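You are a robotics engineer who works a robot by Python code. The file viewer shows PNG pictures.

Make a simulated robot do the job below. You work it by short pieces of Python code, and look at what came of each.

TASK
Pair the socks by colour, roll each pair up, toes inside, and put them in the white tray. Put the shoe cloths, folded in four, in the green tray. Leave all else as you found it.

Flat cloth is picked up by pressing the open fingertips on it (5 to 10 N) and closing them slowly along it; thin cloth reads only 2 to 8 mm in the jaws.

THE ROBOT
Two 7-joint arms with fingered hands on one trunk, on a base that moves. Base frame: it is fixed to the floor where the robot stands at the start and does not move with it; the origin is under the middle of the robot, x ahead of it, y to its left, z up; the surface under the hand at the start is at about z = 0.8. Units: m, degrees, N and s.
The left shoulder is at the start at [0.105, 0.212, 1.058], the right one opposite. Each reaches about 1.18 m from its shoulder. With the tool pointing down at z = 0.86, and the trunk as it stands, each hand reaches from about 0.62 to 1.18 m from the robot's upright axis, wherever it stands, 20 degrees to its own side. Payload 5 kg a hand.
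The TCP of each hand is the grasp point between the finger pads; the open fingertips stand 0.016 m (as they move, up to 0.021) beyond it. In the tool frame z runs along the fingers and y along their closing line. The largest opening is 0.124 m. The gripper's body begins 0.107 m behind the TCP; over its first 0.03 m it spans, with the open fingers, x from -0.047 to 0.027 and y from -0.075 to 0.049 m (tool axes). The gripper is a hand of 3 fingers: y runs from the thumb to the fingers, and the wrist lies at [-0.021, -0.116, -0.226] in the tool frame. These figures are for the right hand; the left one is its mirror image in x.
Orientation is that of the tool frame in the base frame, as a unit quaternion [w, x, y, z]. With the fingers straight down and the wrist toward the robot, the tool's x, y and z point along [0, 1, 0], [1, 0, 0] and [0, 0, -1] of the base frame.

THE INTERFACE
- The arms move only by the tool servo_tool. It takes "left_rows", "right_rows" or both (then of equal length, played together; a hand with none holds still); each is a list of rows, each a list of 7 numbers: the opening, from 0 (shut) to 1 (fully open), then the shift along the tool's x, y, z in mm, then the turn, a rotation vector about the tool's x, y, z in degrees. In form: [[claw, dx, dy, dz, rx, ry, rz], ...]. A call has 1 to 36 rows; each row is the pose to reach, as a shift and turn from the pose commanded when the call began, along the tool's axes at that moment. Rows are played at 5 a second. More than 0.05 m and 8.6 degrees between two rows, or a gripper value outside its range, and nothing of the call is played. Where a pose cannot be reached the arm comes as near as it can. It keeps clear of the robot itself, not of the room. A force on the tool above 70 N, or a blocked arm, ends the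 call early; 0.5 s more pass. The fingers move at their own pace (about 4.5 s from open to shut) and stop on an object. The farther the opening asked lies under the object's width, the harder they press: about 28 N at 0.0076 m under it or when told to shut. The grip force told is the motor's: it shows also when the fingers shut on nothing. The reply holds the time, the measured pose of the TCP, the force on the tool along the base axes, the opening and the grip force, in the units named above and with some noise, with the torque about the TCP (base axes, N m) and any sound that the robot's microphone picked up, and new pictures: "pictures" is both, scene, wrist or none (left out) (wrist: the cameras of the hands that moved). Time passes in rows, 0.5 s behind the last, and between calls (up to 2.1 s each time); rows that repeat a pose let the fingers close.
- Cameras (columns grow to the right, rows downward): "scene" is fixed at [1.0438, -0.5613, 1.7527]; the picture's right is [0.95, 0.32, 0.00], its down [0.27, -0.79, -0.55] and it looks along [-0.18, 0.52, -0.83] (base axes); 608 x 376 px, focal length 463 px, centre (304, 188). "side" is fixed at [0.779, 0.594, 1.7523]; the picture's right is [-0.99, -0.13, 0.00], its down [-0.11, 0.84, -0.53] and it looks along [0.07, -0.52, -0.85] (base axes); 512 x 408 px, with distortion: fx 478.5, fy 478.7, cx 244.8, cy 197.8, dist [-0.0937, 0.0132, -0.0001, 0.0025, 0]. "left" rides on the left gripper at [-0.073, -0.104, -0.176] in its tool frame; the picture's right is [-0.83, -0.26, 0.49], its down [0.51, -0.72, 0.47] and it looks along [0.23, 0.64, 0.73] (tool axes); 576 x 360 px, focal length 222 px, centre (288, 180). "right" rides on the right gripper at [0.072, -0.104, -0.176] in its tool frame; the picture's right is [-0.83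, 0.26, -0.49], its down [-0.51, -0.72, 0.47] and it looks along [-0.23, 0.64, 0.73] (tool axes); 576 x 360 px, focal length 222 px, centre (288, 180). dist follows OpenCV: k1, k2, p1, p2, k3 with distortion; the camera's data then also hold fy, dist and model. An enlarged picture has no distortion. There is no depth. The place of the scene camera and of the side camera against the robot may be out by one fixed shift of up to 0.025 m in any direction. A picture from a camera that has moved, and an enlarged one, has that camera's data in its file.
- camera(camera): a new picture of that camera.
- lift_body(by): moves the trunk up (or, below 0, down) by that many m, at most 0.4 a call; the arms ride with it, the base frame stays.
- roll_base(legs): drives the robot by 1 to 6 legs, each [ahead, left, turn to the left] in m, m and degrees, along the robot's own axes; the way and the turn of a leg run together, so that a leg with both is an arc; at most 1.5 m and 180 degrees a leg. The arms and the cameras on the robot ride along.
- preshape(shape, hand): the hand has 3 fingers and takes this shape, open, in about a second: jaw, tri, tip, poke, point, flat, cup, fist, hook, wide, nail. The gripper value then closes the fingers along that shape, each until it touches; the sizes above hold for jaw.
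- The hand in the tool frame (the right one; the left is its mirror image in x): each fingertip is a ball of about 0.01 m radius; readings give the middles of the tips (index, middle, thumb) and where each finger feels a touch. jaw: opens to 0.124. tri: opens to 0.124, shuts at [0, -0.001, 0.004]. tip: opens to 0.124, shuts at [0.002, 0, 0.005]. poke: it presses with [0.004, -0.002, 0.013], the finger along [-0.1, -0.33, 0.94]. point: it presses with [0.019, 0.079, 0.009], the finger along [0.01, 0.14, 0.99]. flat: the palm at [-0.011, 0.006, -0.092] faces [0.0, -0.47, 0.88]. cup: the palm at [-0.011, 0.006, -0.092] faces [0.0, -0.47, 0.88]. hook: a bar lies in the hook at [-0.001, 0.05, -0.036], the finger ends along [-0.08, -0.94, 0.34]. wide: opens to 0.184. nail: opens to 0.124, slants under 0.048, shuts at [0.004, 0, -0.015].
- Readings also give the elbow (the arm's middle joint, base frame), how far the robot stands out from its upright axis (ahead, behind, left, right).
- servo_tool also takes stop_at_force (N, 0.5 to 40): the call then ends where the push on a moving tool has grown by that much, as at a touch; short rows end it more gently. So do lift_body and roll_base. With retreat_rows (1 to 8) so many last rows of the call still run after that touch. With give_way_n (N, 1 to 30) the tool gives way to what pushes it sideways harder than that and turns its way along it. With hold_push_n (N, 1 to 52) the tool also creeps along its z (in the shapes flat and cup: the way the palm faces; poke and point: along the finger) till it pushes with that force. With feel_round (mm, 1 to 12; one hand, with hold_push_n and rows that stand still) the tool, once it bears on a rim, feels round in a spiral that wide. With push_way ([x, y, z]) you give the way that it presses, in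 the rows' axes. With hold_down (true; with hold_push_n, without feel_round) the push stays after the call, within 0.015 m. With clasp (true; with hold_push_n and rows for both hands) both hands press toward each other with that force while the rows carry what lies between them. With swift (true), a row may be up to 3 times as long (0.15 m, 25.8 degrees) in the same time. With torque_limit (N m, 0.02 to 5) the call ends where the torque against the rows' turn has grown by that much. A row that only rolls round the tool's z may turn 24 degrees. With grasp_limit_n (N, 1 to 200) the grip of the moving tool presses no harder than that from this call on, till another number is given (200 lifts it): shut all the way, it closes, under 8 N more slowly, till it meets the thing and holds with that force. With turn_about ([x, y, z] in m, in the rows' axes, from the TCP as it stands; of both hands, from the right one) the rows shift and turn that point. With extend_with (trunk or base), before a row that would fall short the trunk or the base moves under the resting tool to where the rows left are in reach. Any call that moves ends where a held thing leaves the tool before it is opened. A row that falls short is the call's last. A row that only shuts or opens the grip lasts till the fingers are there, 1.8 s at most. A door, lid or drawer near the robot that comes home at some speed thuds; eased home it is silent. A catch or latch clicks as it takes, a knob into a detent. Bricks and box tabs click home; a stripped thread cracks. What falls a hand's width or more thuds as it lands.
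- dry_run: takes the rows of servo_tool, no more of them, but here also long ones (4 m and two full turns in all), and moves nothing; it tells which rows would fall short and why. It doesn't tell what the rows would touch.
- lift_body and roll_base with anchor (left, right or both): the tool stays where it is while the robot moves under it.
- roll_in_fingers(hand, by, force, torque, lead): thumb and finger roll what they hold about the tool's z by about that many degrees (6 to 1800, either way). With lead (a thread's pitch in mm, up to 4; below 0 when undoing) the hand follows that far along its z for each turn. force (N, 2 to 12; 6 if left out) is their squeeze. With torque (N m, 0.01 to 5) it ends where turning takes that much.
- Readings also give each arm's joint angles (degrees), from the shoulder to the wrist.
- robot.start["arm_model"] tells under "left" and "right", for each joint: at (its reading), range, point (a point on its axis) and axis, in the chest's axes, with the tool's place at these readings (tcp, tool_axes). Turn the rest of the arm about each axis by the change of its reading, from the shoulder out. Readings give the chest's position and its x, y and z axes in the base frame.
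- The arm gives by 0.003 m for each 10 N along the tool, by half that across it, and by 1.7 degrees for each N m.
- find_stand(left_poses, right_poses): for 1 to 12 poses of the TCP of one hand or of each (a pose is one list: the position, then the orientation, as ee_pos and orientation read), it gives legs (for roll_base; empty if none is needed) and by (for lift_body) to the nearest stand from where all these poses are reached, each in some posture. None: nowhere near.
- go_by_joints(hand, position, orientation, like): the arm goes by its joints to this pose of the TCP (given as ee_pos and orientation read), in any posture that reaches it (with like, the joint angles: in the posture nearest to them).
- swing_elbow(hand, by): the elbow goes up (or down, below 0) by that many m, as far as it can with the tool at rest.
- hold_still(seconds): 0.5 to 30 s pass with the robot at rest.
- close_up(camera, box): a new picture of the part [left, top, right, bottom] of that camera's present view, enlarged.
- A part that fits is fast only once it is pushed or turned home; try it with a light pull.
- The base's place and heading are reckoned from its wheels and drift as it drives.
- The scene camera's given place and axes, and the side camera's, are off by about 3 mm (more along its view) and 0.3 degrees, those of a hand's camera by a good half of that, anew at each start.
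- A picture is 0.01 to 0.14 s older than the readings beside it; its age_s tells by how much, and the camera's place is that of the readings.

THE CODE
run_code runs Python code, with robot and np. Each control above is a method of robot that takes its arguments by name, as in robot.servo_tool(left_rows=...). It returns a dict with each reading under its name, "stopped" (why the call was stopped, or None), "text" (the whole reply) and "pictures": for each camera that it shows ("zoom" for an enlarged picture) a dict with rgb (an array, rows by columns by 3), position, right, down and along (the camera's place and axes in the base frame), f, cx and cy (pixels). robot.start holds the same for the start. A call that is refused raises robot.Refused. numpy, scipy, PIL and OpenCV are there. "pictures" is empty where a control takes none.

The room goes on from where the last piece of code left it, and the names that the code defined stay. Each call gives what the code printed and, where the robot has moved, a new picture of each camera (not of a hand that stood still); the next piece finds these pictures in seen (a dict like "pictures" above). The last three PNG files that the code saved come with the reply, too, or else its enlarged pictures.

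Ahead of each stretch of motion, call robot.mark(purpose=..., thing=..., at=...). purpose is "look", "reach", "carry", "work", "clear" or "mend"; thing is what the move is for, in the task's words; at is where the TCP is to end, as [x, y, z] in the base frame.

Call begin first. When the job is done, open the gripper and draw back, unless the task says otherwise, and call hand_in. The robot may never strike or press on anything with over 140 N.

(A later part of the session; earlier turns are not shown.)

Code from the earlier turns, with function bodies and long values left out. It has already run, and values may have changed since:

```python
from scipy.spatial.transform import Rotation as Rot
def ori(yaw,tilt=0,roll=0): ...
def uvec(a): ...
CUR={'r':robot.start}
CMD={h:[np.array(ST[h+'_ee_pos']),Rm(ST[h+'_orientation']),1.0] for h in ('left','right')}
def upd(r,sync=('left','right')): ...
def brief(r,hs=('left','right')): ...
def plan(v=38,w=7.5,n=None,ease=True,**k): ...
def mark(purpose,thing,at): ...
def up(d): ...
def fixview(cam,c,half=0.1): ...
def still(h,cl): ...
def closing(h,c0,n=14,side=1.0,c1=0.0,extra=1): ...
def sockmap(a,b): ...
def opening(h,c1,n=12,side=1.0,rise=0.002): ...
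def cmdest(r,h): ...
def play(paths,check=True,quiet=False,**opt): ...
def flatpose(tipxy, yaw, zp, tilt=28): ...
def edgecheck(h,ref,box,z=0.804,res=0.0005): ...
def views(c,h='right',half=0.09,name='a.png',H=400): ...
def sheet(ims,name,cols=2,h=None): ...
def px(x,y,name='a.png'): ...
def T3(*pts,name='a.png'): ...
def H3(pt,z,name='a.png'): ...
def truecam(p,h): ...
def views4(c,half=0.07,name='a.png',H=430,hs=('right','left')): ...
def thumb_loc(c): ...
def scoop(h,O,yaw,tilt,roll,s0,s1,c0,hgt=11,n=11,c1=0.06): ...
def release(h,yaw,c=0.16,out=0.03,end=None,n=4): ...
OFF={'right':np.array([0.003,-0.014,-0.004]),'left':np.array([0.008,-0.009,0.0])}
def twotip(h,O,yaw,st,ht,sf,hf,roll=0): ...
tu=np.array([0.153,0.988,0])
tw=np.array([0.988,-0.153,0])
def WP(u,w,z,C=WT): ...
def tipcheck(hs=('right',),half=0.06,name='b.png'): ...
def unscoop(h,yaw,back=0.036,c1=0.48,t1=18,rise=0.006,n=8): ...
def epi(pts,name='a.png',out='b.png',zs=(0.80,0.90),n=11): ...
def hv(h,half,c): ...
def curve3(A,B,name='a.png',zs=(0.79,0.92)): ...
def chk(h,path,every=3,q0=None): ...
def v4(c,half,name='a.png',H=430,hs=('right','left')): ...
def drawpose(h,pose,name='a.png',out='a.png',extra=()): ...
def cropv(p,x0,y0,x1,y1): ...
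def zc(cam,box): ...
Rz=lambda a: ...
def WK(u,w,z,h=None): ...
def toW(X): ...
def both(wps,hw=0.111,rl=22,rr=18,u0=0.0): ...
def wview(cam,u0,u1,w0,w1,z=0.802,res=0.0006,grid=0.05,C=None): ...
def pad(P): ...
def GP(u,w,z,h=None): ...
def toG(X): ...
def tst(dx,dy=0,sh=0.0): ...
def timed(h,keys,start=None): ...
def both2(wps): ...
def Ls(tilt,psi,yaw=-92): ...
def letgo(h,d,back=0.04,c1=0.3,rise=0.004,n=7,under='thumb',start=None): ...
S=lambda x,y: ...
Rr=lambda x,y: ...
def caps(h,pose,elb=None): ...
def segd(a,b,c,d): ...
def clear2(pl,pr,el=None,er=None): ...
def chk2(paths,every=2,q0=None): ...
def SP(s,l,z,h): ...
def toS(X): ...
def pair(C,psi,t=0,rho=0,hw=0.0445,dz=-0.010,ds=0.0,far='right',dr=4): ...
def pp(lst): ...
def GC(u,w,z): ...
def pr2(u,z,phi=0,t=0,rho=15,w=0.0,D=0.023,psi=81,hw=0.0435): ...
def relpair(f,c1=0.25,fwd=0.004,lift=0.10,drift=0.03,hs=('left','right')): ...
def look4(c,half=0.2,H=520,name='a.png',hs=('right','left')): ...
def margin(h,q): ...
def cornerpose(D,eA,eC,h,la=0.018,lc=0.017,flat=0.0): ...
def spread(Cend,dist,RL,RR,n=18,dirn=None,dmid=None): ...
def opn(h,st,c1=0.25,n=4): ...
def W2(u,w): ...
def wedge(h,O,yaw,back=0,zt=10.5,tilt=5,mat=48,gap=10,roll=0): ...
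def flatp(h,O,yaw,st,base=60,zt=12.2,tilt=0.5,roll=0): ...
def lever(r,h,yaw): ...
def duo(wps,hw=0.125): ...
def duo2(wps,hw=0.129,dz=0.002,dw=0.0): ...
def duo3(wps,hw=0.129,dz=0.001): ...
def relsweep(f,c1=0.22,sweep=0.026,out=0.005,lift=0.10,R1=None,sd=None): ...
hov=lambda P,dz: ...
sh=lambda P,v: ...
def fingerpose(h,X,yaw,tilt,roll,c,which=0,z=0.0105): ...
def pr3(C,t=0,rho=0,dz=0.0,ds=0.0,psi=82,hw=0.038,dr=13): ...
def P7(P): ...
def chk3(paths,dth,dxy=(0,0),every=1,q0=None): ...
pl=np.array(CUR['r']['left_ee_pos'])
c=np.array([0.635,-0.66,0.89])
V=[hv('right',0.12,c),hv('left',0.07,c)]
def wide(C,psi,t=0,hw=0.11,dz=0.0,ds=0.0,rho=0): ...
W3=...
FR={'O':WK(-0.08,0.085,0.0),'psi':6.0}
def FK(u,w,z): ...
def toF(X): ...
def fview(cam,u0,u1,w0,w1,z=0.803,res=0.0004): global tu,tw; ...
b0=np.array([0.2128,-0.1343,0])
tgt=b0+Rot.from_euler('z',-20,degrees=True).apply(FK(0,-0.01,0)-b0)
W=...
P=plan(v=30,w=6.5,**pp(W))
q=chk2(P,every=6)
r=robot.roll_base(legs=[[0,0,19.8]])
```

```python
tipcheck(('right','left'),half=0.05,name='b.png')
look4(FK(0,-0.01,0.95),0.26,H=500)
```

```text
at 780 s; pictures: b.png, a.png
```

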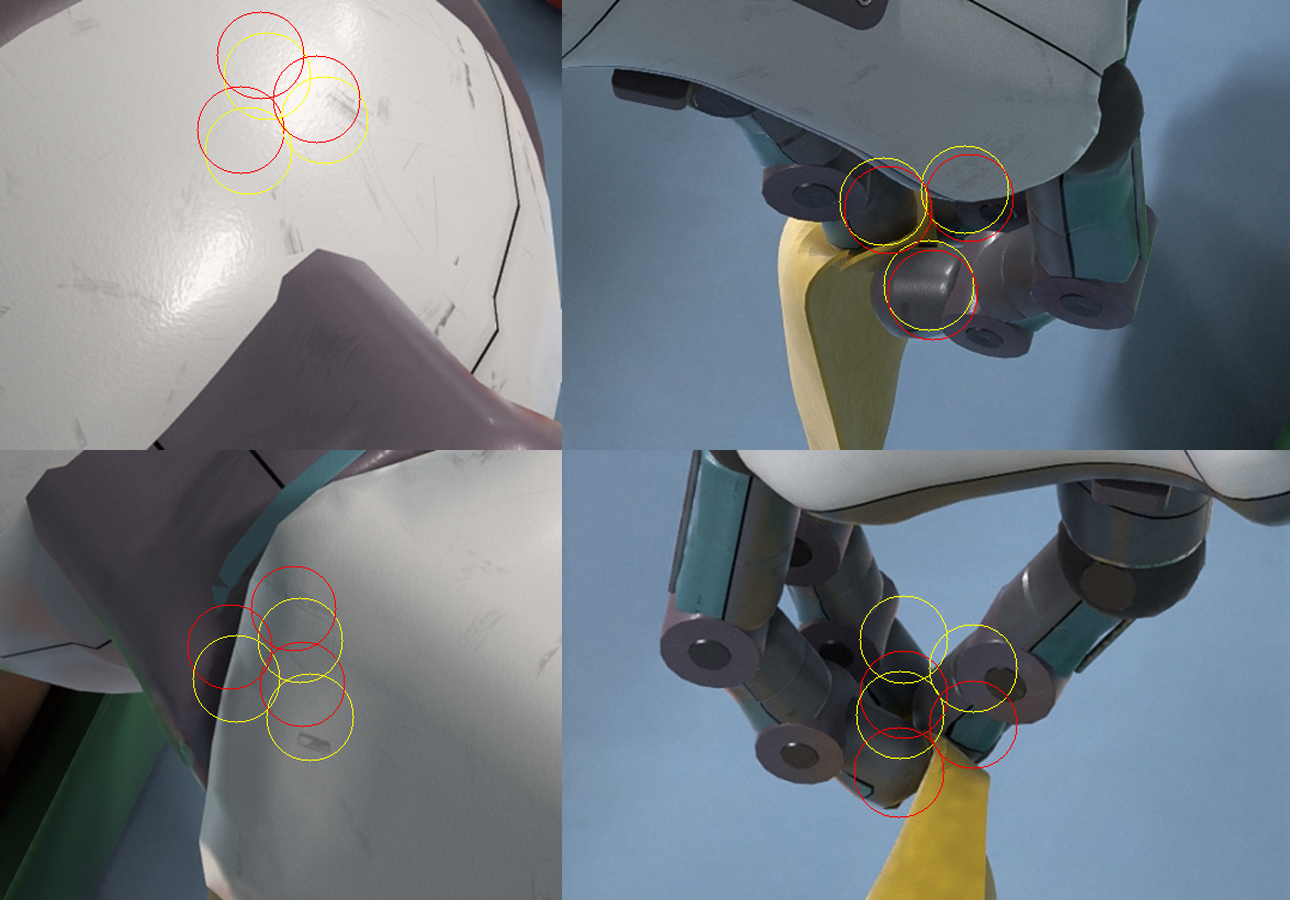

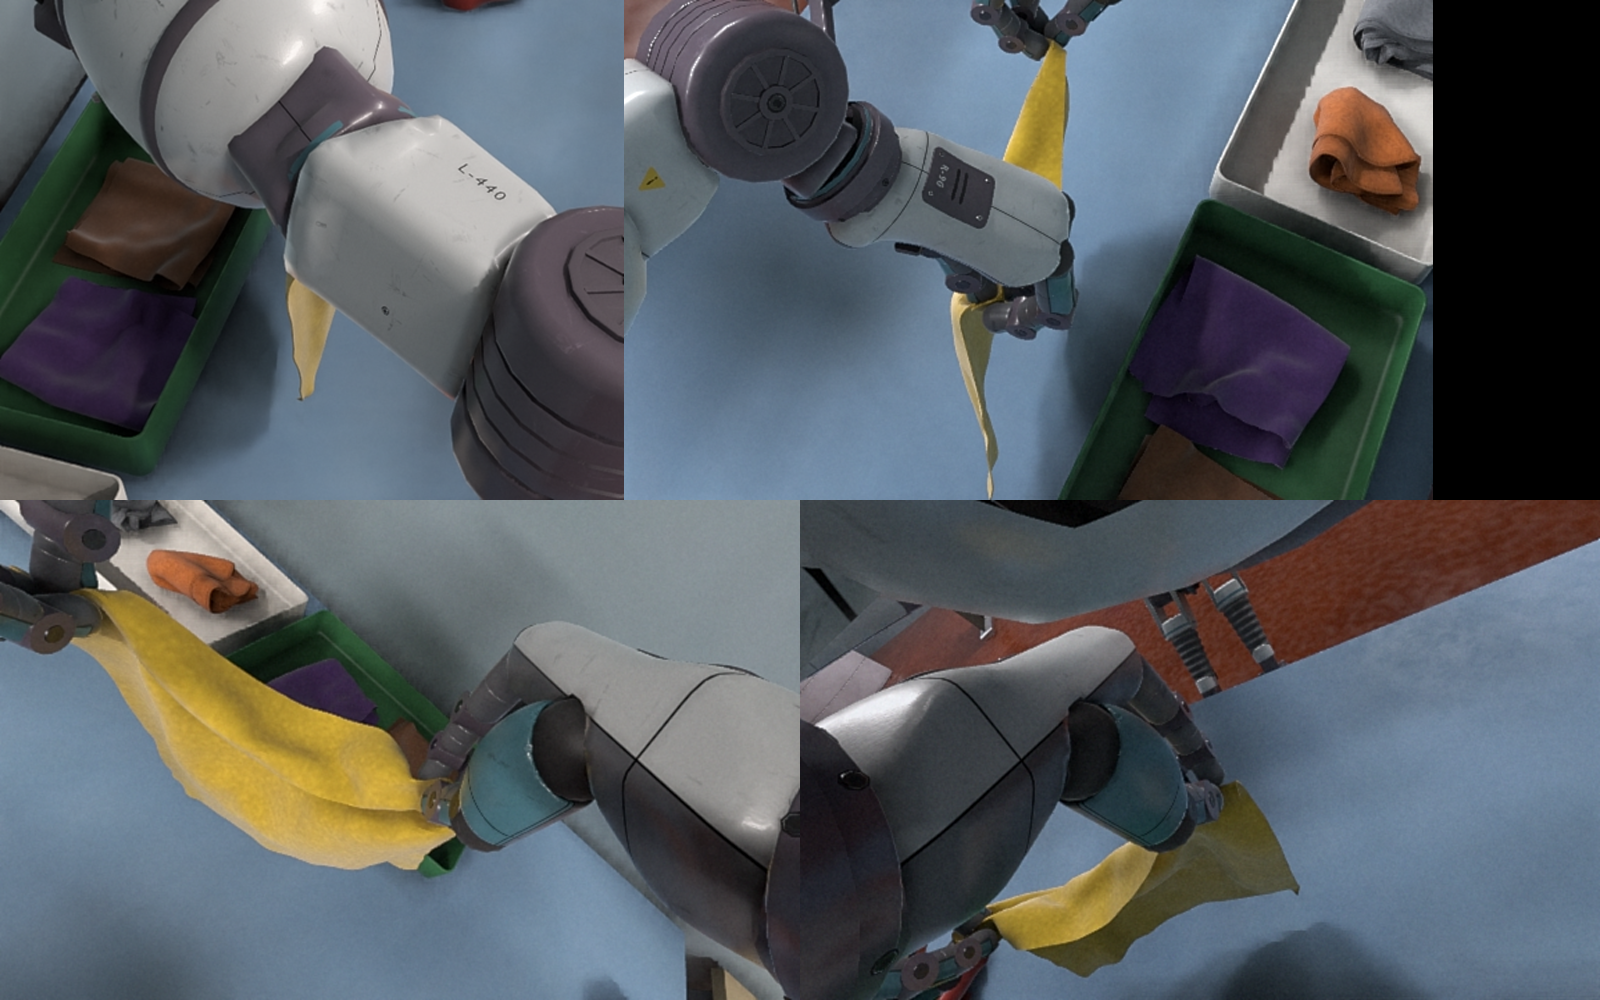

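```python
for nm,pts in [('BL',((299,401),(1299,894))),('BR',((990,498),(418,870))),('BR2',((990,498),(1088,977))),('BR3',((418,870),(1088,977))),('sag',((300,700),(1090,868)))]:
    X,e=T3(*pts); print(nm,toF(X),e)
print(toF(CMD['left'][0]-OFF['left']),toF(CMD['right'][0]-OFF['right']))
```

```text
BL [70.   5.6 33.2] [0.0005 0.0005]
BR [-194.5    2.3  116.7] [0.0008 0.0008]
BR2 [-193.9    4.9  111.1] [0.0036 0.0036]
BR3 [-199.1    7.   105.5] [0.0005 0.0005]
sag [ -8.6  -6.9 305.5] [0.0092 0.0092]
[101.5 -12.9 311.4] [-116.4  -11.7  310.5]
at 780 s; pictures: none, as the robot has not moved
```

```python
V=[fixview('scene',FK(-0.15,0,0.99),0.13),hv('right',0.12,FK(-0.13,-0.01,1.02)),hv('left',0.16,FK(-0.06,-0.01,0.98)),hv('left',0.07,FK(0.09,-0.01,1.07))]
sheet(V,'a.png',h=560)
```

```text
at 780 s; pictures: a.png
```

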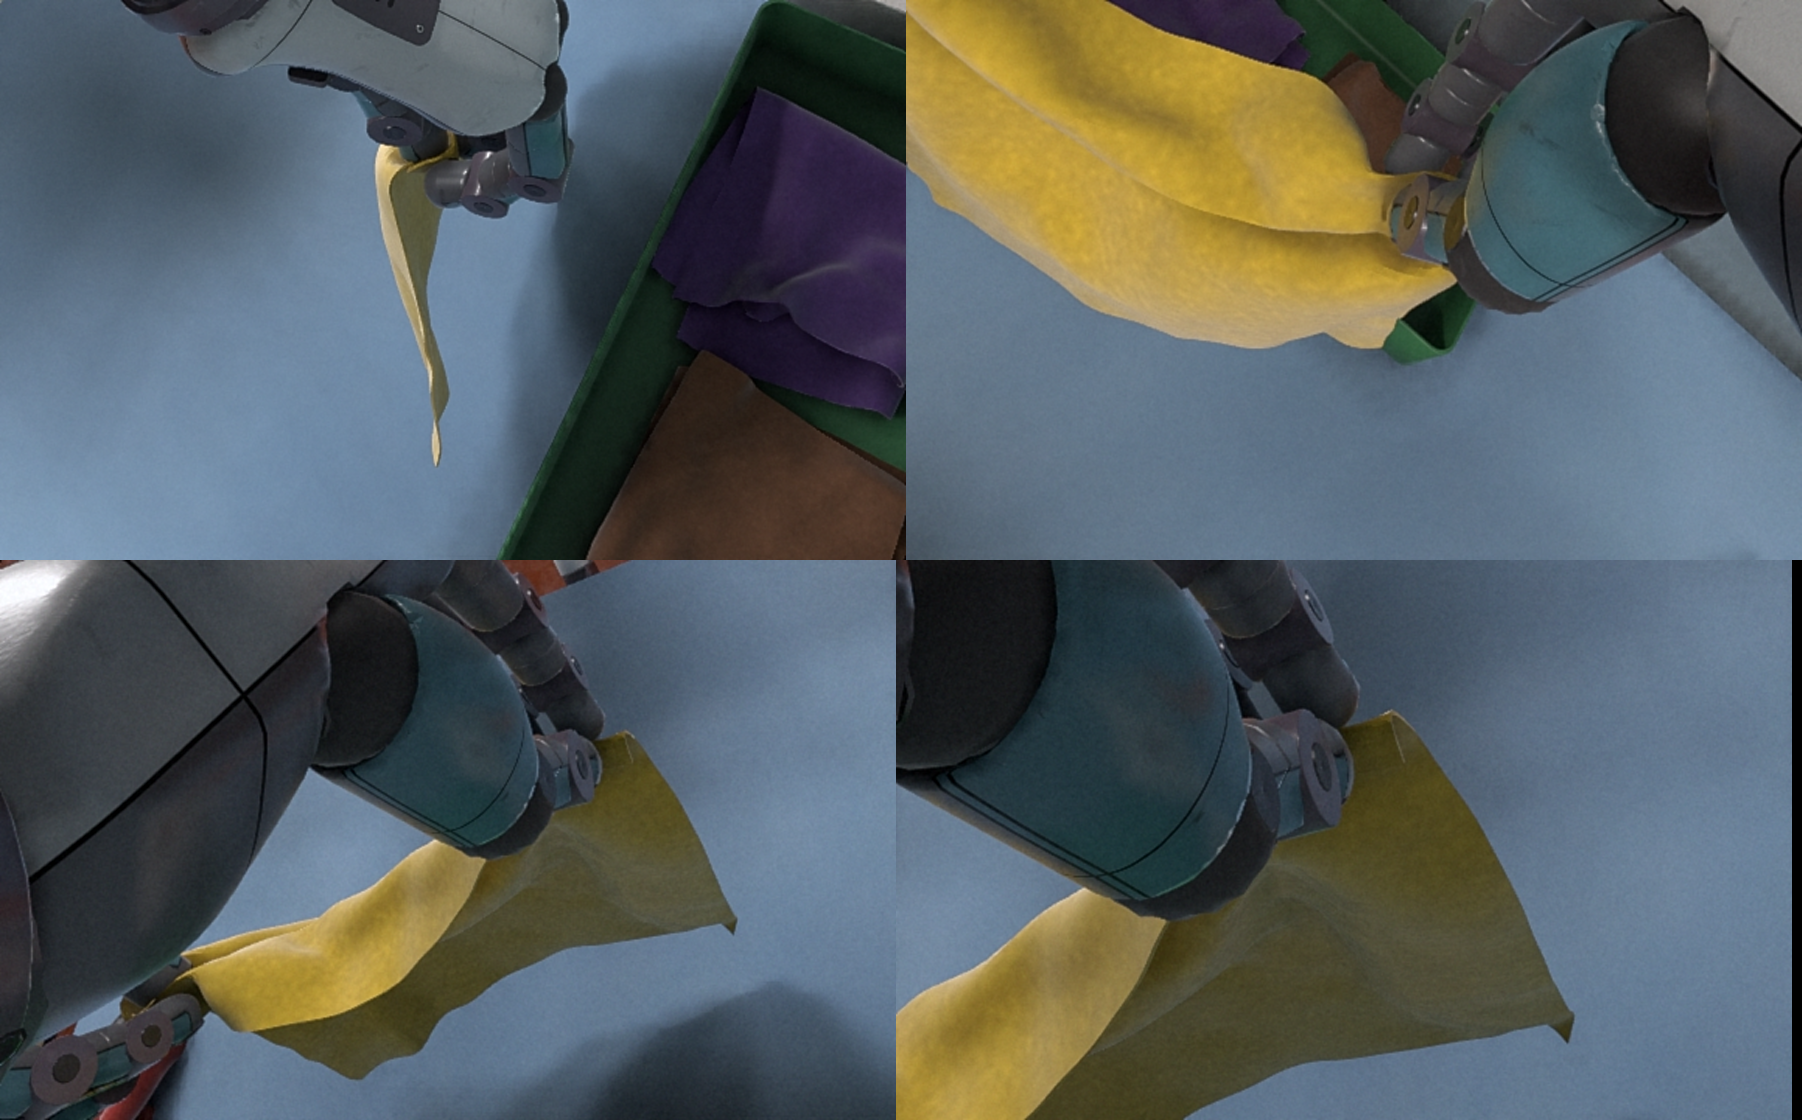

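```python
def wide(C,t=0,hw=0.11,dz=0.0,ds=0.0,rr=28,rl=22,psi=None,tl=None):
    psi=FR['psi'] if psi is None else psi
    f=uvec(psi); n=np.array([f[1],-f[0],0]); C=np.array(C,float); tl=t if tl is None else tl
    return dict(right=(C+n*hw+OFF['right']+up(dz/2)+f*ds/2,ori(psi,t,rr),0),left=(C-n*hw+OFF['left']-up(dz/2)-f*ds/2,ori(psi-180,-tl,rl),0))
P=plan(n=8,**pp([wide(FK(-0.005,-0.008,1.078),hw=0.111,dz=-0.04)])); q=chk2(P,every=3)
mark('work','yellow shoe cloth',FK(-0.005,-0.008,1.078))
r=play(P)
look4(FK(-0.01,-0.01,0.95),0.24,H=500)
```

```text
0 (np.float64(0.119), 6, 8) {'left': (0, 0, 71), 'right': (0, 0, 111)}
3 (np.float64(0.172), 6, 8) {'left': (0, 0, 73), 'right': (0, 0, 111)}
6 (np.float64(0.177), 4, 2) {'left': (0, 0, 76), 'right': (0, 0, 110)}
7 (np.float64(0.177), 4, 2) {'left': (0, 0, 76), 'right': (0, 0, 110)}
{'left': array([ 131.,   32.,  -93.,   76.,  140., -102., -130.]), 'right': array([128.,  60., -94., 111.,  83., -47.,  58.])}
t 781.6 stopped: None
  left [0.9441, -0.0626, 1.1011] w 0.0062 gf 28.2 F [-0.1, -0.4, 0.0] q [127.9, 32.0, -88.0, 76.4, 137.5, -103.7, -127.7] elb [0.7191, 0.3, 1.257]
  right [0.9696, -0.2931, 1.0554] w 0.0019 gf 28.2 F [-0.1, 0.2, 0.1] q [128.0, 60.4, -94.2, 110.9, 83.0, -47.2, 57.9] elb [0.5561, -0.7441, 1.233]
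   left joints allow a turn about the tool's z of: [50.0, -140.0] | right joints allow a turn about the tool's z of: [140.0, -200.0]
at 782 s; pictures: scene, right, left, side, a.png
```

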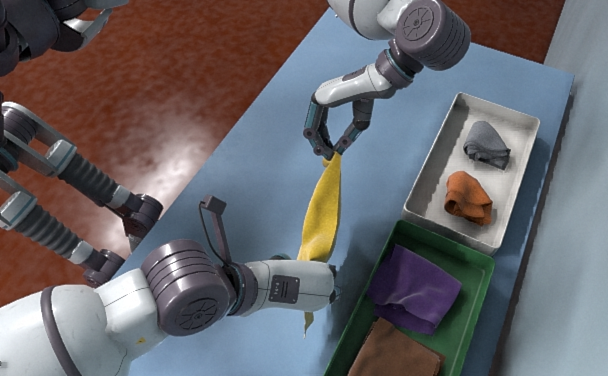

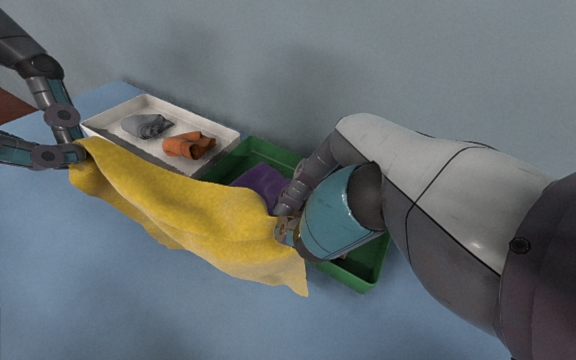

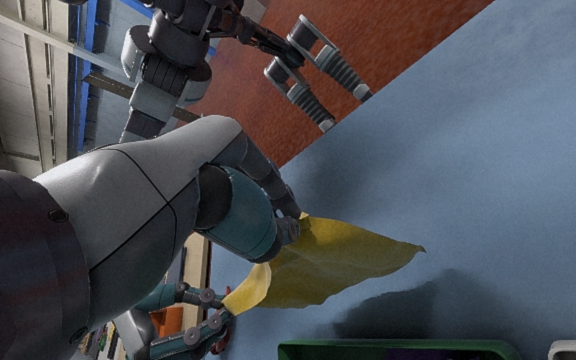

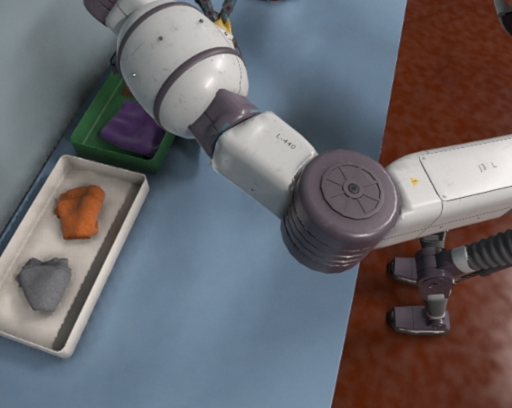

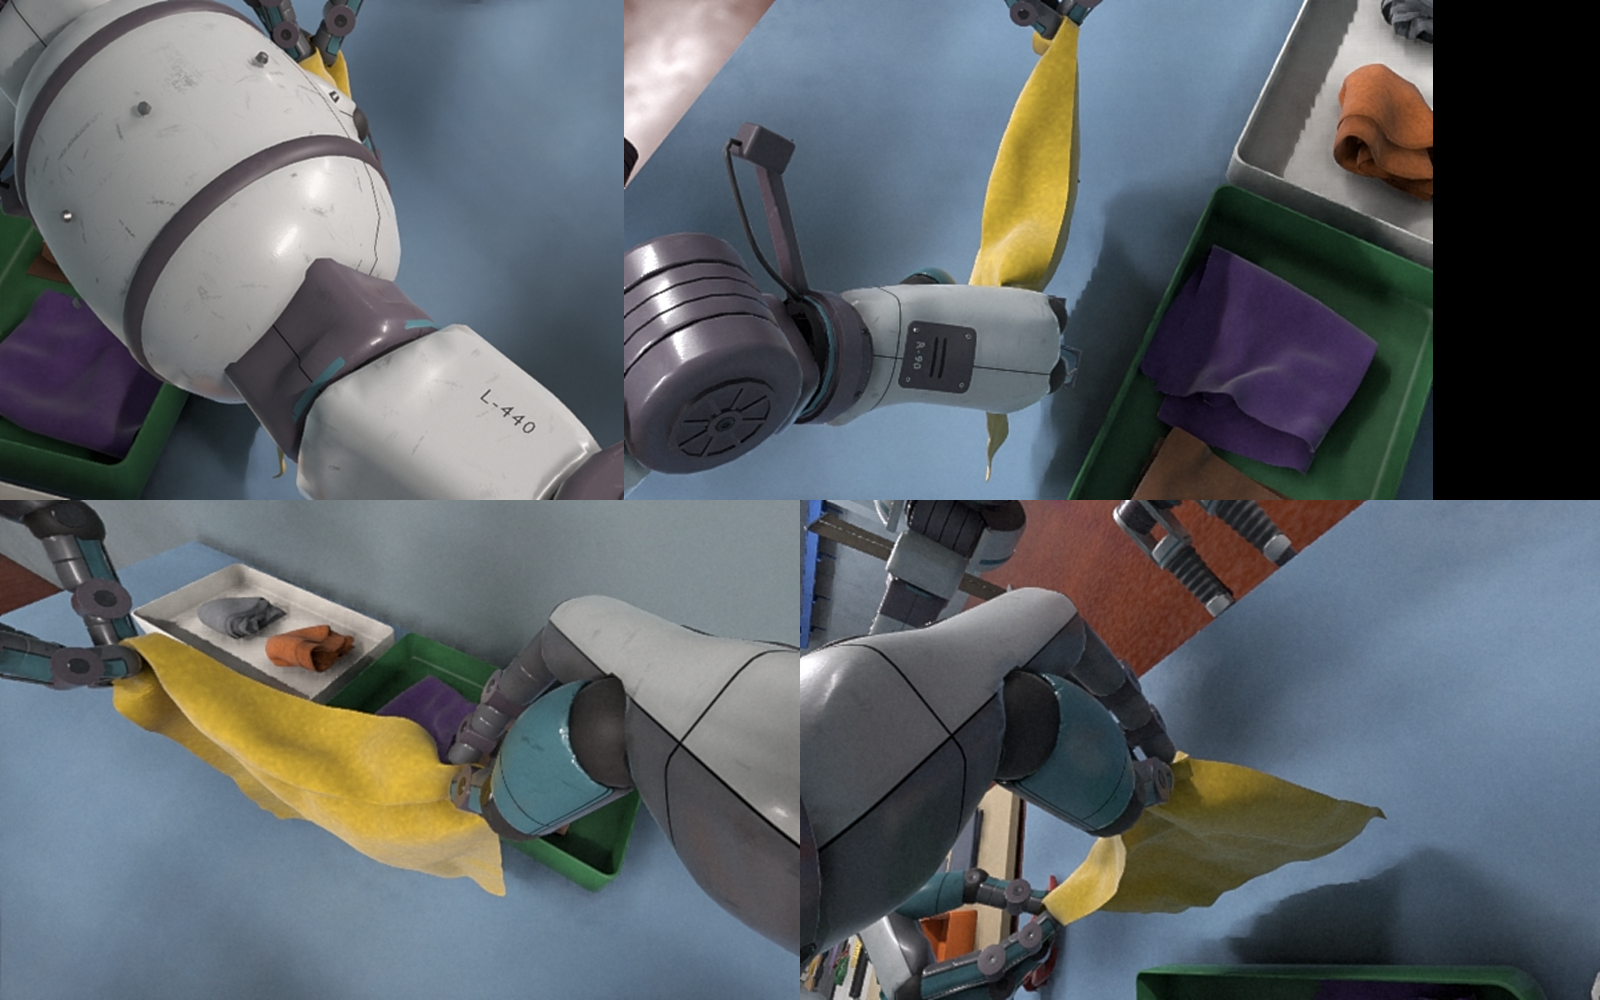

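```python
for nm,pts in [('BL',((273,477),(1387,819))),('BR',((988,481),(505,895))),('flap kink',((1055,289),(415,720))),('flap kink2',((1062,924),(415,720))),('flap mid',((1079,180),(290,692)))]:
    X,e=T3(*pts); print(nm,toF(X),e)
print(toF(CMD['left'][0]-OFF['left']),toF(CMD['right'][0]-OFF['right']))
X=curve3([(1078,60),(1079,130),(1078,190),(1070,250),(1056,288)],[(150,632),(200,648),(250,678),(310,702),(370,718),(410,718),(430,735)],zs=(1.0,1.12))
print([toF(x) for x in X])
```

```text
BL [128.4  16.8  44.1] [0.003 0.003]
BR [-159.4   -7.9   48. ] [0.0007 0.0007]
flap kink [-76.1  21.5 255.7] [0.0094 0.0094]
flap kink2 [-70.2  16.8 267.1] [0.0003 0.0003]
flap mid [  7.1  18.2 261.4] [0.0112 0.0112]
[104.9  -8.7 298.1] [-116.8   -8.4  258.4]
(1078, 60) [([0.967, -0.114, 1.102], 0.6)]
(1079, 130) [([0.979, -0.148, 1.068], 0.5)]
(1078, 190) [([0.99, -0.184, 1.051], 0.9)]
(1070, 250) [([0.998, -0.232, 1.054], 0.2)]
(1056, 288) [([0.997, -0.258, 1.047], 6.1)]
[array([ 64.7,   5.6, 302.5]), array([ 30.1,  14.6, 268.5]), array([ -7.7,  21.8, 251.5]), array([-55.9,  24.9, 254.5]), array([-81.6,  20.6, 247. ])]
at 782 s; pictures: none, as the robot has not moved
```

```python
def wide2(u,w,z,hw=0.111,dz=0.0,ds=0.0,t=0,rr=28,rl=22,yr=0,yl=0):
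    psi=FR['psi']
    return dict(right=(FK(u-hw,w+ds/2,0.8+z+dz/2)+OFF['right'],ori(psi+yr,t,rr),0),left=(FK(u+hw,w-ds/2,0.8+z-dz/2)+OFF['left'],ori(psi-180+yl,-t,rl),0))
W=[wide2(-0.005,-0.012,0.238,dz=-0.043),wide2(-0.005,-0.04,0.205,dz=-0.043,ds=0.008),wide2(-0.005,-0.10,0.155,dz=-0.040,ds=0.016,t=-3),wide2(-0.005,-0.158,0.108,dz=-0.037,ds=0.016,t=-3)]
P=plan(v=22,**pp(W)); print(len(P['left'])); q=chk2(P,every=4)
W2_=[wide2(-0.005,-0.132,0.088,dz=-0.03,ds=-0.012,t=6,rr=22,rl=17,yr=-8,yl=10),wide2(-0.005,-0.097,0.058,dz=-0.015,ds=-0.029,t=12,rr=14,rl=11,yr=-17,yl=21),wide2(-0.005,-0.067,0.031,dz=0,ds=-0.044,t=15,rr=8,rl=6,yr=-25,yl=30)]
chk2(pp(W2_),every=1,q0=q)
mark('work','yellow shoe cloth',FK(-0.005,-0.158,0.908))
r=play(P)
sheet([fview(c,-0.20,0.19,-0.22,0.07) for c in ('scene','side','right','left')],'b.png',h=620)
```

```text
14
0 (np.float64(0.177), 4, 2) {'left': (0, 0, 76), 'right': (0, 0, 110)}
4 (np.float64(0.179), 4, 2) {'left': (0, 0, 84), 'right': (0, 0, 114)}
8 (np.float64(0.18), 4, 2) {'left': (0, 0, 95), 'right': (0, 0, 121)}
12 (np.float64(0.179), 4, 2) {'left': (0, 0, 104), 'right': (0, 0, 127)}
13 (np.float64(0.179), 4, 2) {'left': (0, 0, 104), 'right': (0, 0, 128)}
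{'left': array([ 117.,   43.,  -93.,  105.,  131.,  -84., -122.]), 'right': array([ 115.,   71., -101.,  128.,   60.,  -39.,   72.])}
0 (np.float64(0.174), 4, 2) {'left': (0, 0, 105), 'right': (0, 0, 132)}
1 (np.float64(0.141), 6, 8) {'left': (0, 0, 101), 'right': (0, 0, 132)}
2 (np.float64(0.104), 6, 8) {'left': (0, 0, 95), 'right': (0, 0, 129)}
{'left': array([ 120.,   35., -103.,   96.,  111.,  -70.,  -92.]), 'right': array([ 105.,   54., -100.,  129.,   15.,  -82.,  108.])}
t 785.1 stopped: None
  left [0.7879, -0.0778, 0.9292] w 0.0062 gf 28.0 F [0.1, -0.6, -0.2] q [116.9, 42.7, -92.9, 104.9, 131.3, -84.1, -122.1] elb [0.6741, 0.375, 1.176]
  right [0.829, -0.3067, 0.8854] w 0.0019 gf 29.0 F [-0.1, 0.1, 0.4] q [114.5, 71.4, -100.6, 127.8, 60.1, -38.7, 71.6] elb [0.4751, -0.7871, 1.1739]
   left joints allow a turn about the tool's z of: [80.0, -100.0] | right joints allow a turn about the tool's z of: [120.0, -20.0]
at 785 s; pictures: scene, right, left, side, b.png
```

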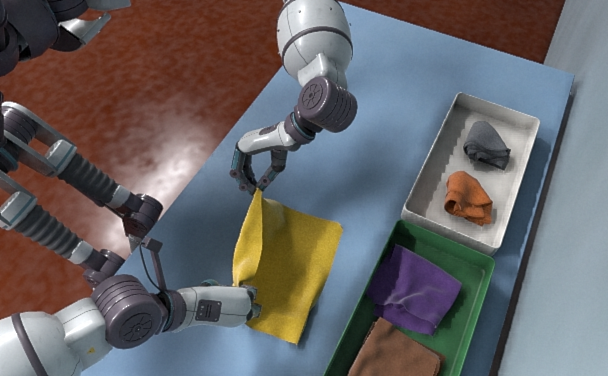

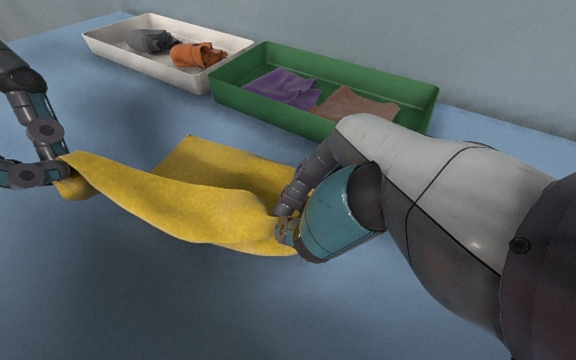

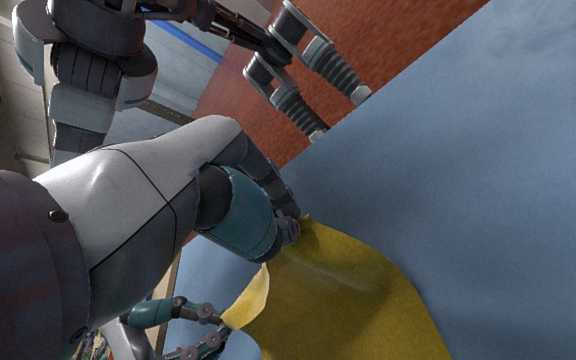

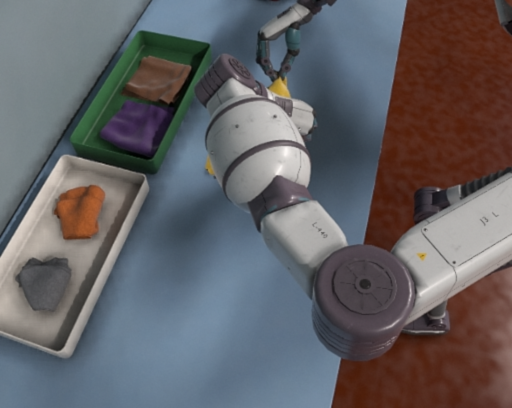

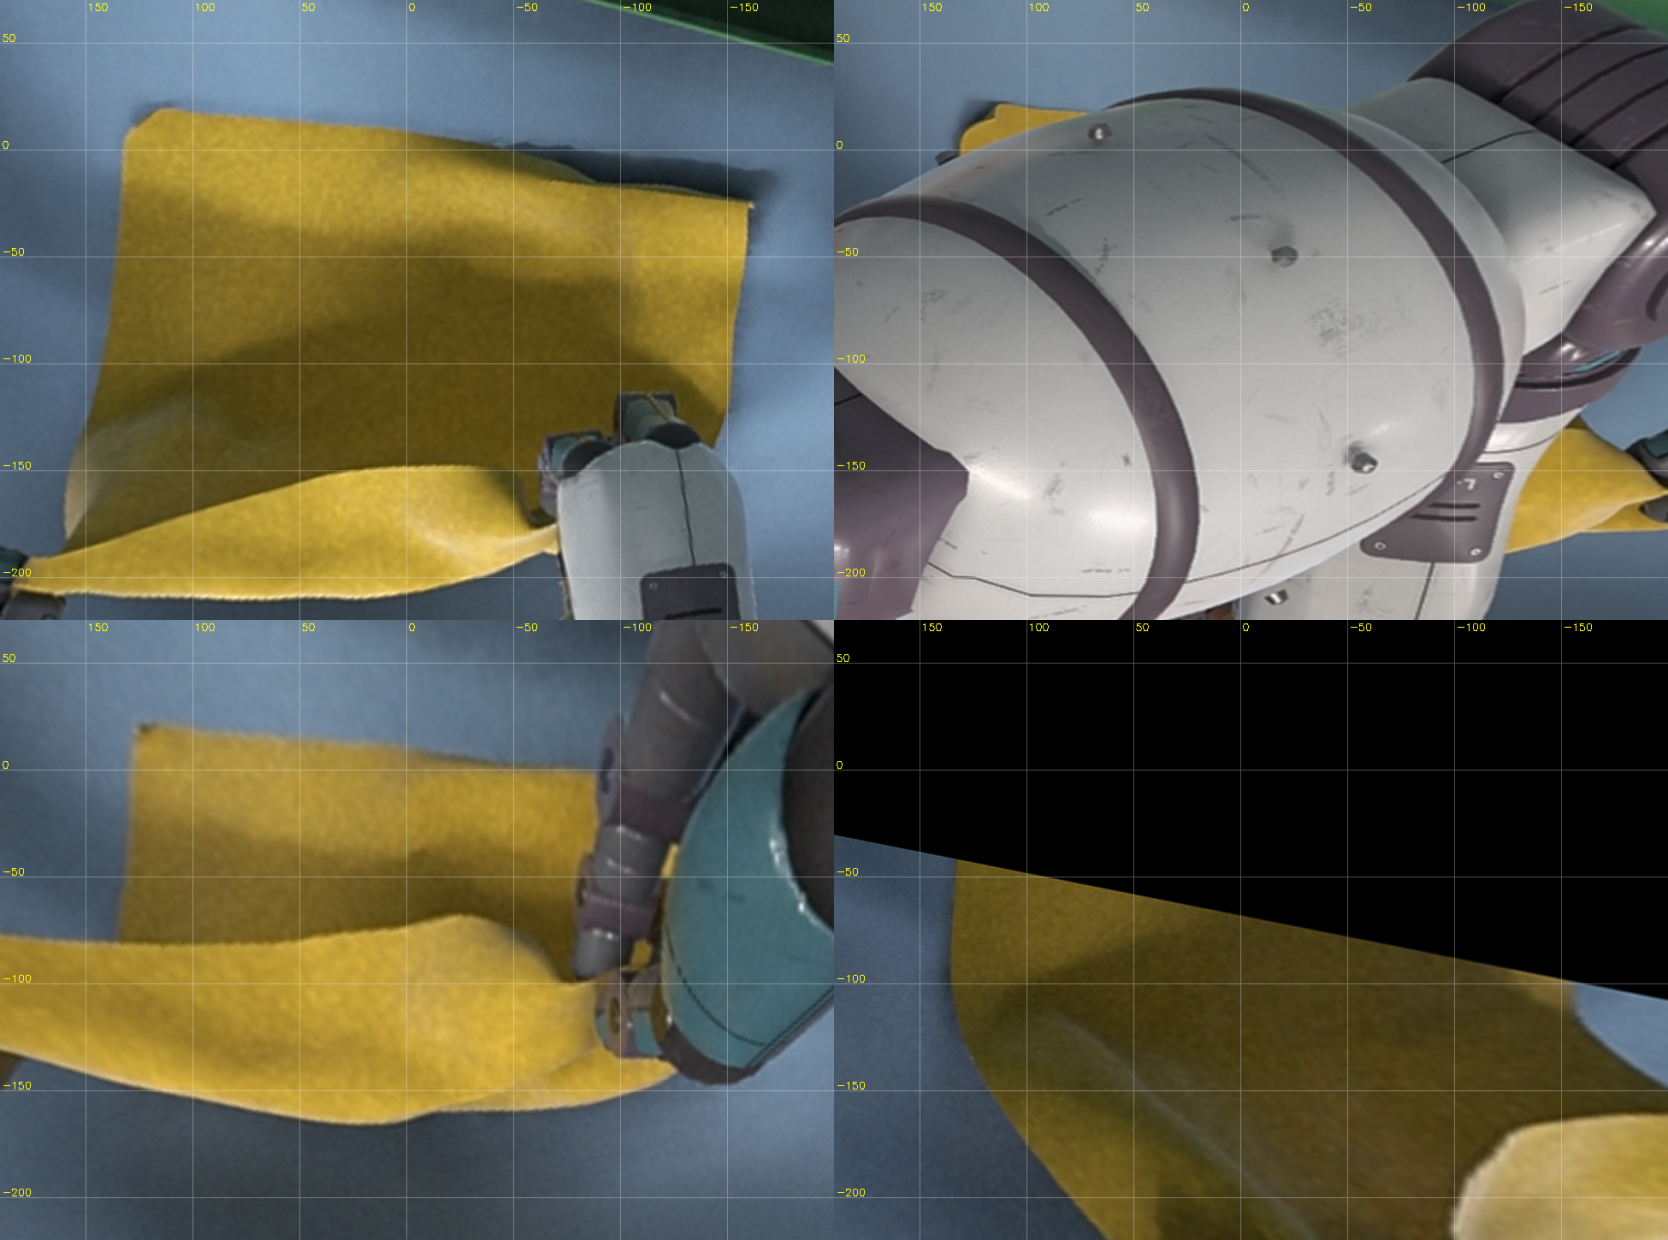

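```python
sheet([fixview('scene',FK(-0.10,-0.01,0.805),0.06),hv('right',0.07,FK(-0.04,0.0,0.805))],'a.png',h=600)
```

```text
at 785 s; pictures: a.png
```

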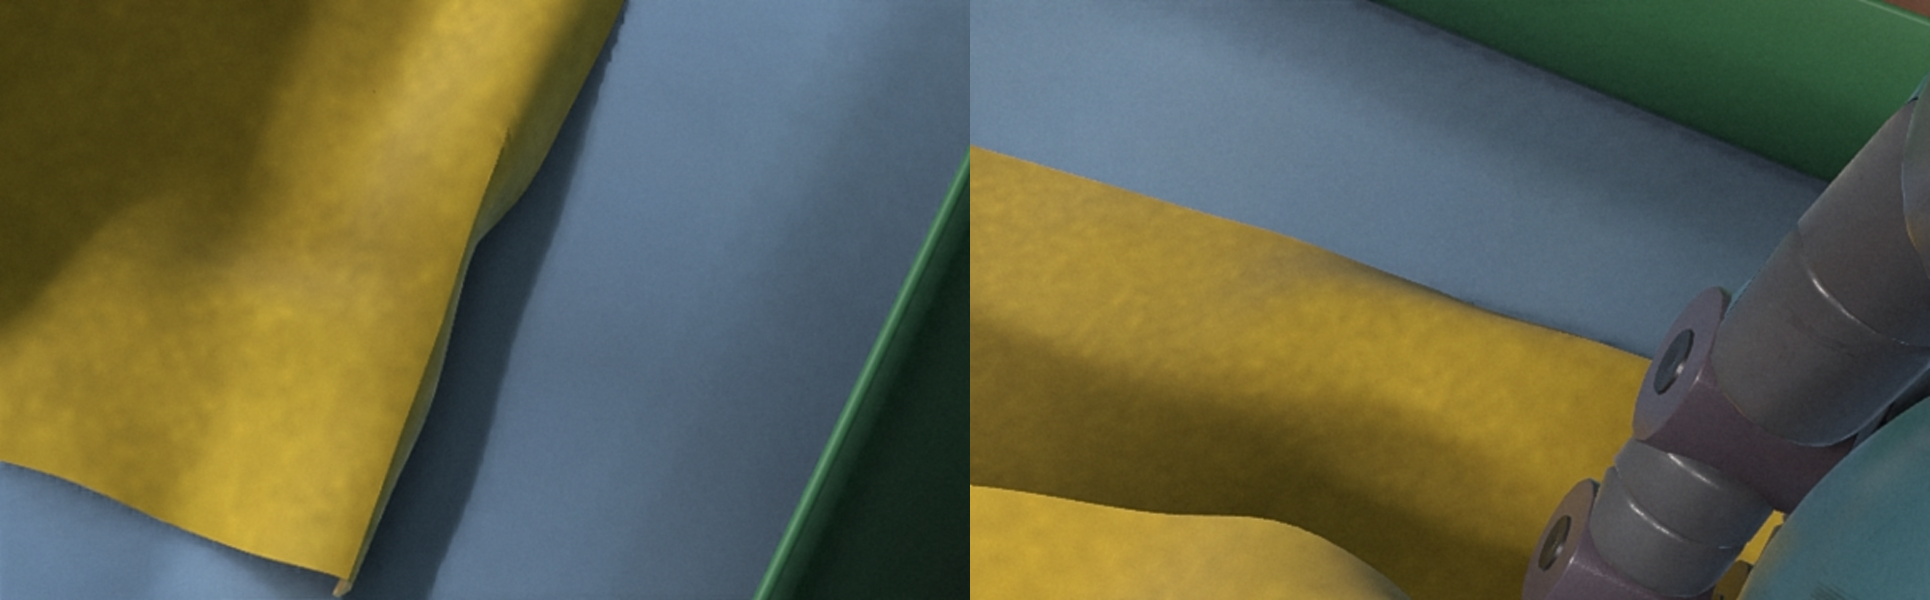

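```python
P=plan(n=7,**pp([wide2(-0.005,-0.190,0.106,dz=-0.036,ds=-0.014,t=-3)])); chk2(P,every=6)
r=play(P)
sheet([fview(c,-0.20,0.19,-0.24,0.05) for c in ('scene','right')]+[fixview('scene',FK(-0.10,-0.03,0.805),0.06)],'b.png',h=620)
```

```text
0 (np.float64(0.179), 4, 2) {'left': (0, 0, 105), 'right': (0, 0, 128)}
6 (np.float64(0.176), 4, 2) {'left': (0, 0, 107), 'right': (0, 0, 134)}
{'left': array([ 117.,   43.,  -93.,  108.,  131.,  -83., -121.]), 'right': array([ 113.,   76., -101.,  134.,   56.,  -40.,   75.])}
t 787.1 stopped: None
  left [0.7709, -0.0795, 0.9276] w 0.0062 gf 27.7 F [-0.2, -0.5, 0.0] q [117.0, 43.6, -93.4, 107.7, 131.1, -82.5, -121.0] elb [0.6692, 0.3809, 1.1769]
  right [0.7816, -0.313, 0.8856] w 0.0019 gf 28.0 F [0.0, 0.2, 0.3] q [112.6, 76.1, -100.0, 133.9, 56.5, -39.5, 73.8] elb [0.4371, -0.8011, 1.1731]
   left joints allow a turn about the tool's z of: [80.0, -100.0] | right joints allow a turn about the tool's z of: [140.0, -20.0]
at 787 s; pictures: scene, right, left, side, b.png
```

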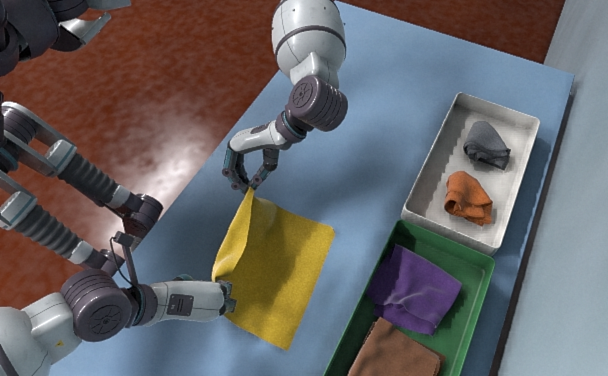

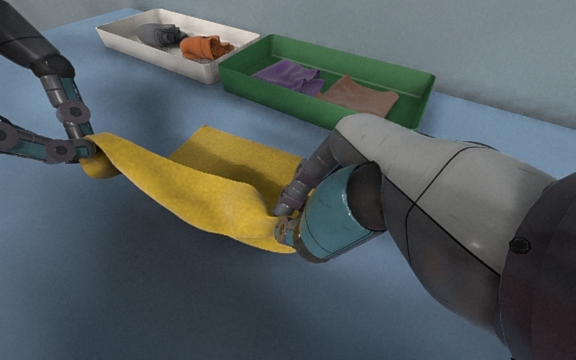

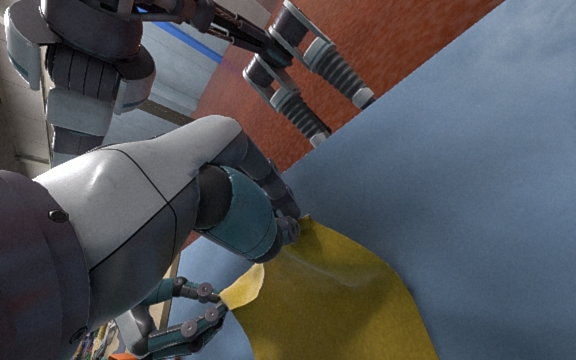

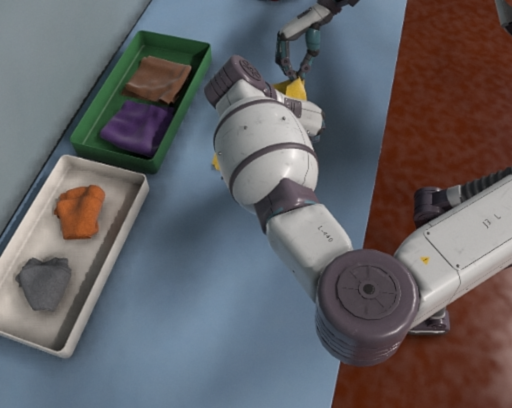

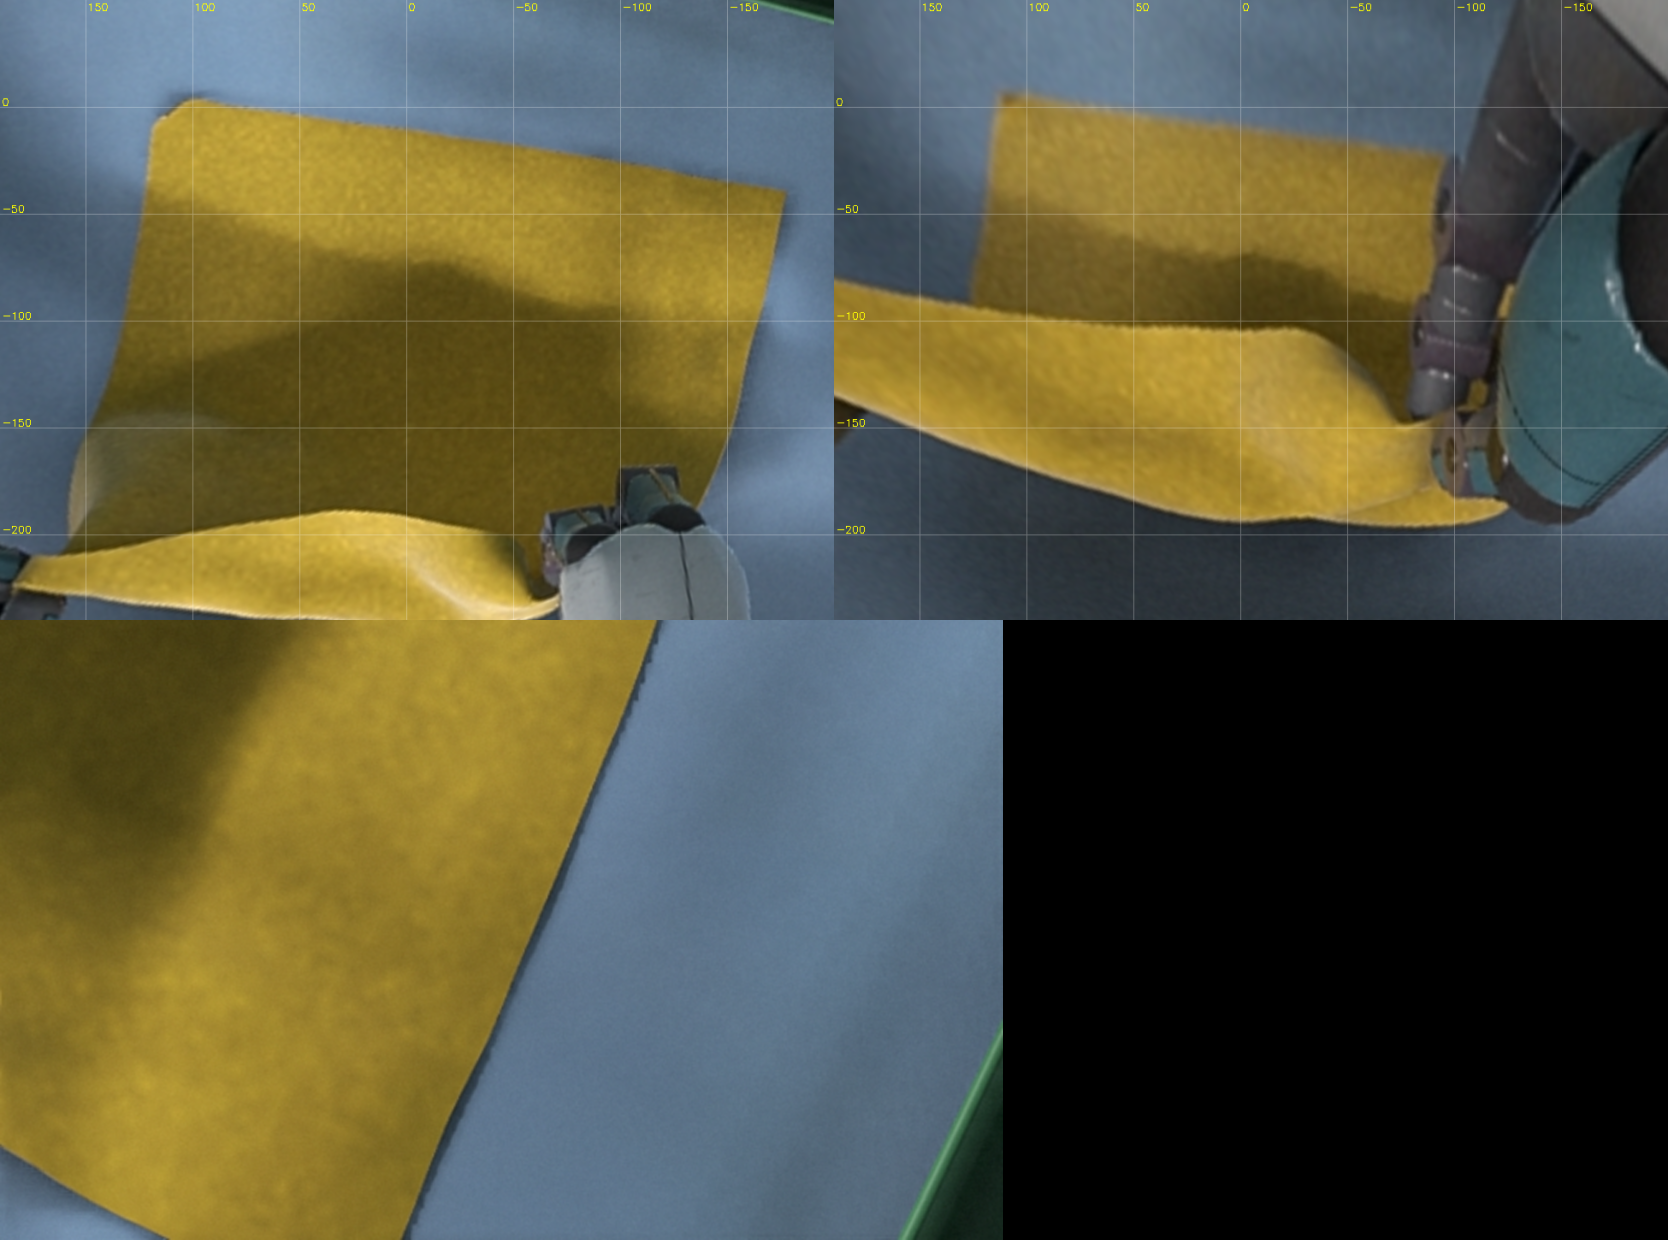

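```python
O=FK(-0.030,-0.017,0); FR['O']=O; FR['psi']=-2.9
print(toF(CMD['left'][0]-OFF['left']),toF(CMD['right'][0]-OFF['right']))
def w2(ul,dl,zl,ur,dr_,zr,t=0,rr=28,rl=22,yr=0,yl=0):
    psi=FR['psi']
    return dict(right=(FK(ur,-dr_,0.8+zr)+OFF['right'],ori(psi+yr,t,rr),0),left=(FK(ul,-dl,0.8+zl)+OFF['left'],ori(psi-180+yl,-t,rl),0))
W=[w2(0.123,0.150,0.118,-0.100,0.165,0.083,t=3,rr=25,rl=20,yr=2,yl=10),w2(0.123,0.112,0.088,-0.101,0.134,0.064,t=10,rr=19,rl=15,yr=-9,yl=18),w2(0.123,0.076,0.055,-0.102,0.113,0.047,t=16,rr=12,rl=9,yr=-19,yl=26)]
P=plan(v=15,w=4,**pp(W)); print(len(P['left'])); q=chk2(P,every=4)
```

```text
[ 108.9 -184.8  124.6] [-113.8 -164.8   88.6]
12
0 (np.float64(0.176), 4, 2) {'left': (0, 0, 107), 'right': (0, 0, 134)}
4 (np.float64(0.175), 4, 2) {'left': (0, 0, 105), 'right': (0, 0, 140)}
8 (np.float64(0.153), 6, 8) {'left': (0, 0, 102), 'right': (0, 0, 138)}
11 (np.float64(0.129), 6, 8) {'left': (0, 0, 101), 'right': (0, 0, 137)}
{'left': array([ 120.,   37., -101.,  101.,  110.,  -73., -102.]), 'right': array([102.,  57., -99., 138.,  11., -87., 113.])}
at 787 s; pictures: none, as the robot has not moved
```

```python
W=[w2(0.116,0.150,0.118,-0.108,0.160,0.083,t=3,rr=25,rl=20,yr=2,yl=10),w2(0.119,0.112,0.088,-0.106,0.130,0.064,t=10,rr=19,rl=15,yr=-9,yl=18),w2(0.120,0.078,0.056,-0.106,0.108,0.049,t=16,rr=12,rl=9,yr=-19,yl=26)]
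P=plan(v=15,w=4,**pp(W))
mark('work','yellow shoe cloth',FK(0.007,-0.093,0.853))
r=play(P)
look4(FK(0.0,-0.07,0.82),0.19,H=500)
sheet([fview(c,-0.19,0.19,-0.19,0.04,z=0.805) for c in ('scene','side','right','left')],'b.png',h=560)
```

```text
t 790.3 stopped: None
  left [0.8778, -0.0738, 0.8584] w 0.0062 gf 28.3 F [0.3, -0.6, 0.1] q [120.5, 37.0, -101.4, 101.4, 110.6, -73.3, -101.6] elb [0.7019, 0.3363, 1.1931]
  right [0.8388, -0.3072, 0.8456] w 0.0019 gf 27.8 F [0.2, -0.1, 0.1] q [102.8, 57.7, -99.6, 137.2, 11.3, -86.1, 112.9] elb [0.5611, -0.731, 1.1069]
   left joints allow a turn about the tool's z of: [120.0, -230.0] | right joints allow a turn about the tool's z of: [60.0, -90.0]
at 790 s; pictures: scene, right, left, side, a.png, b.png
```

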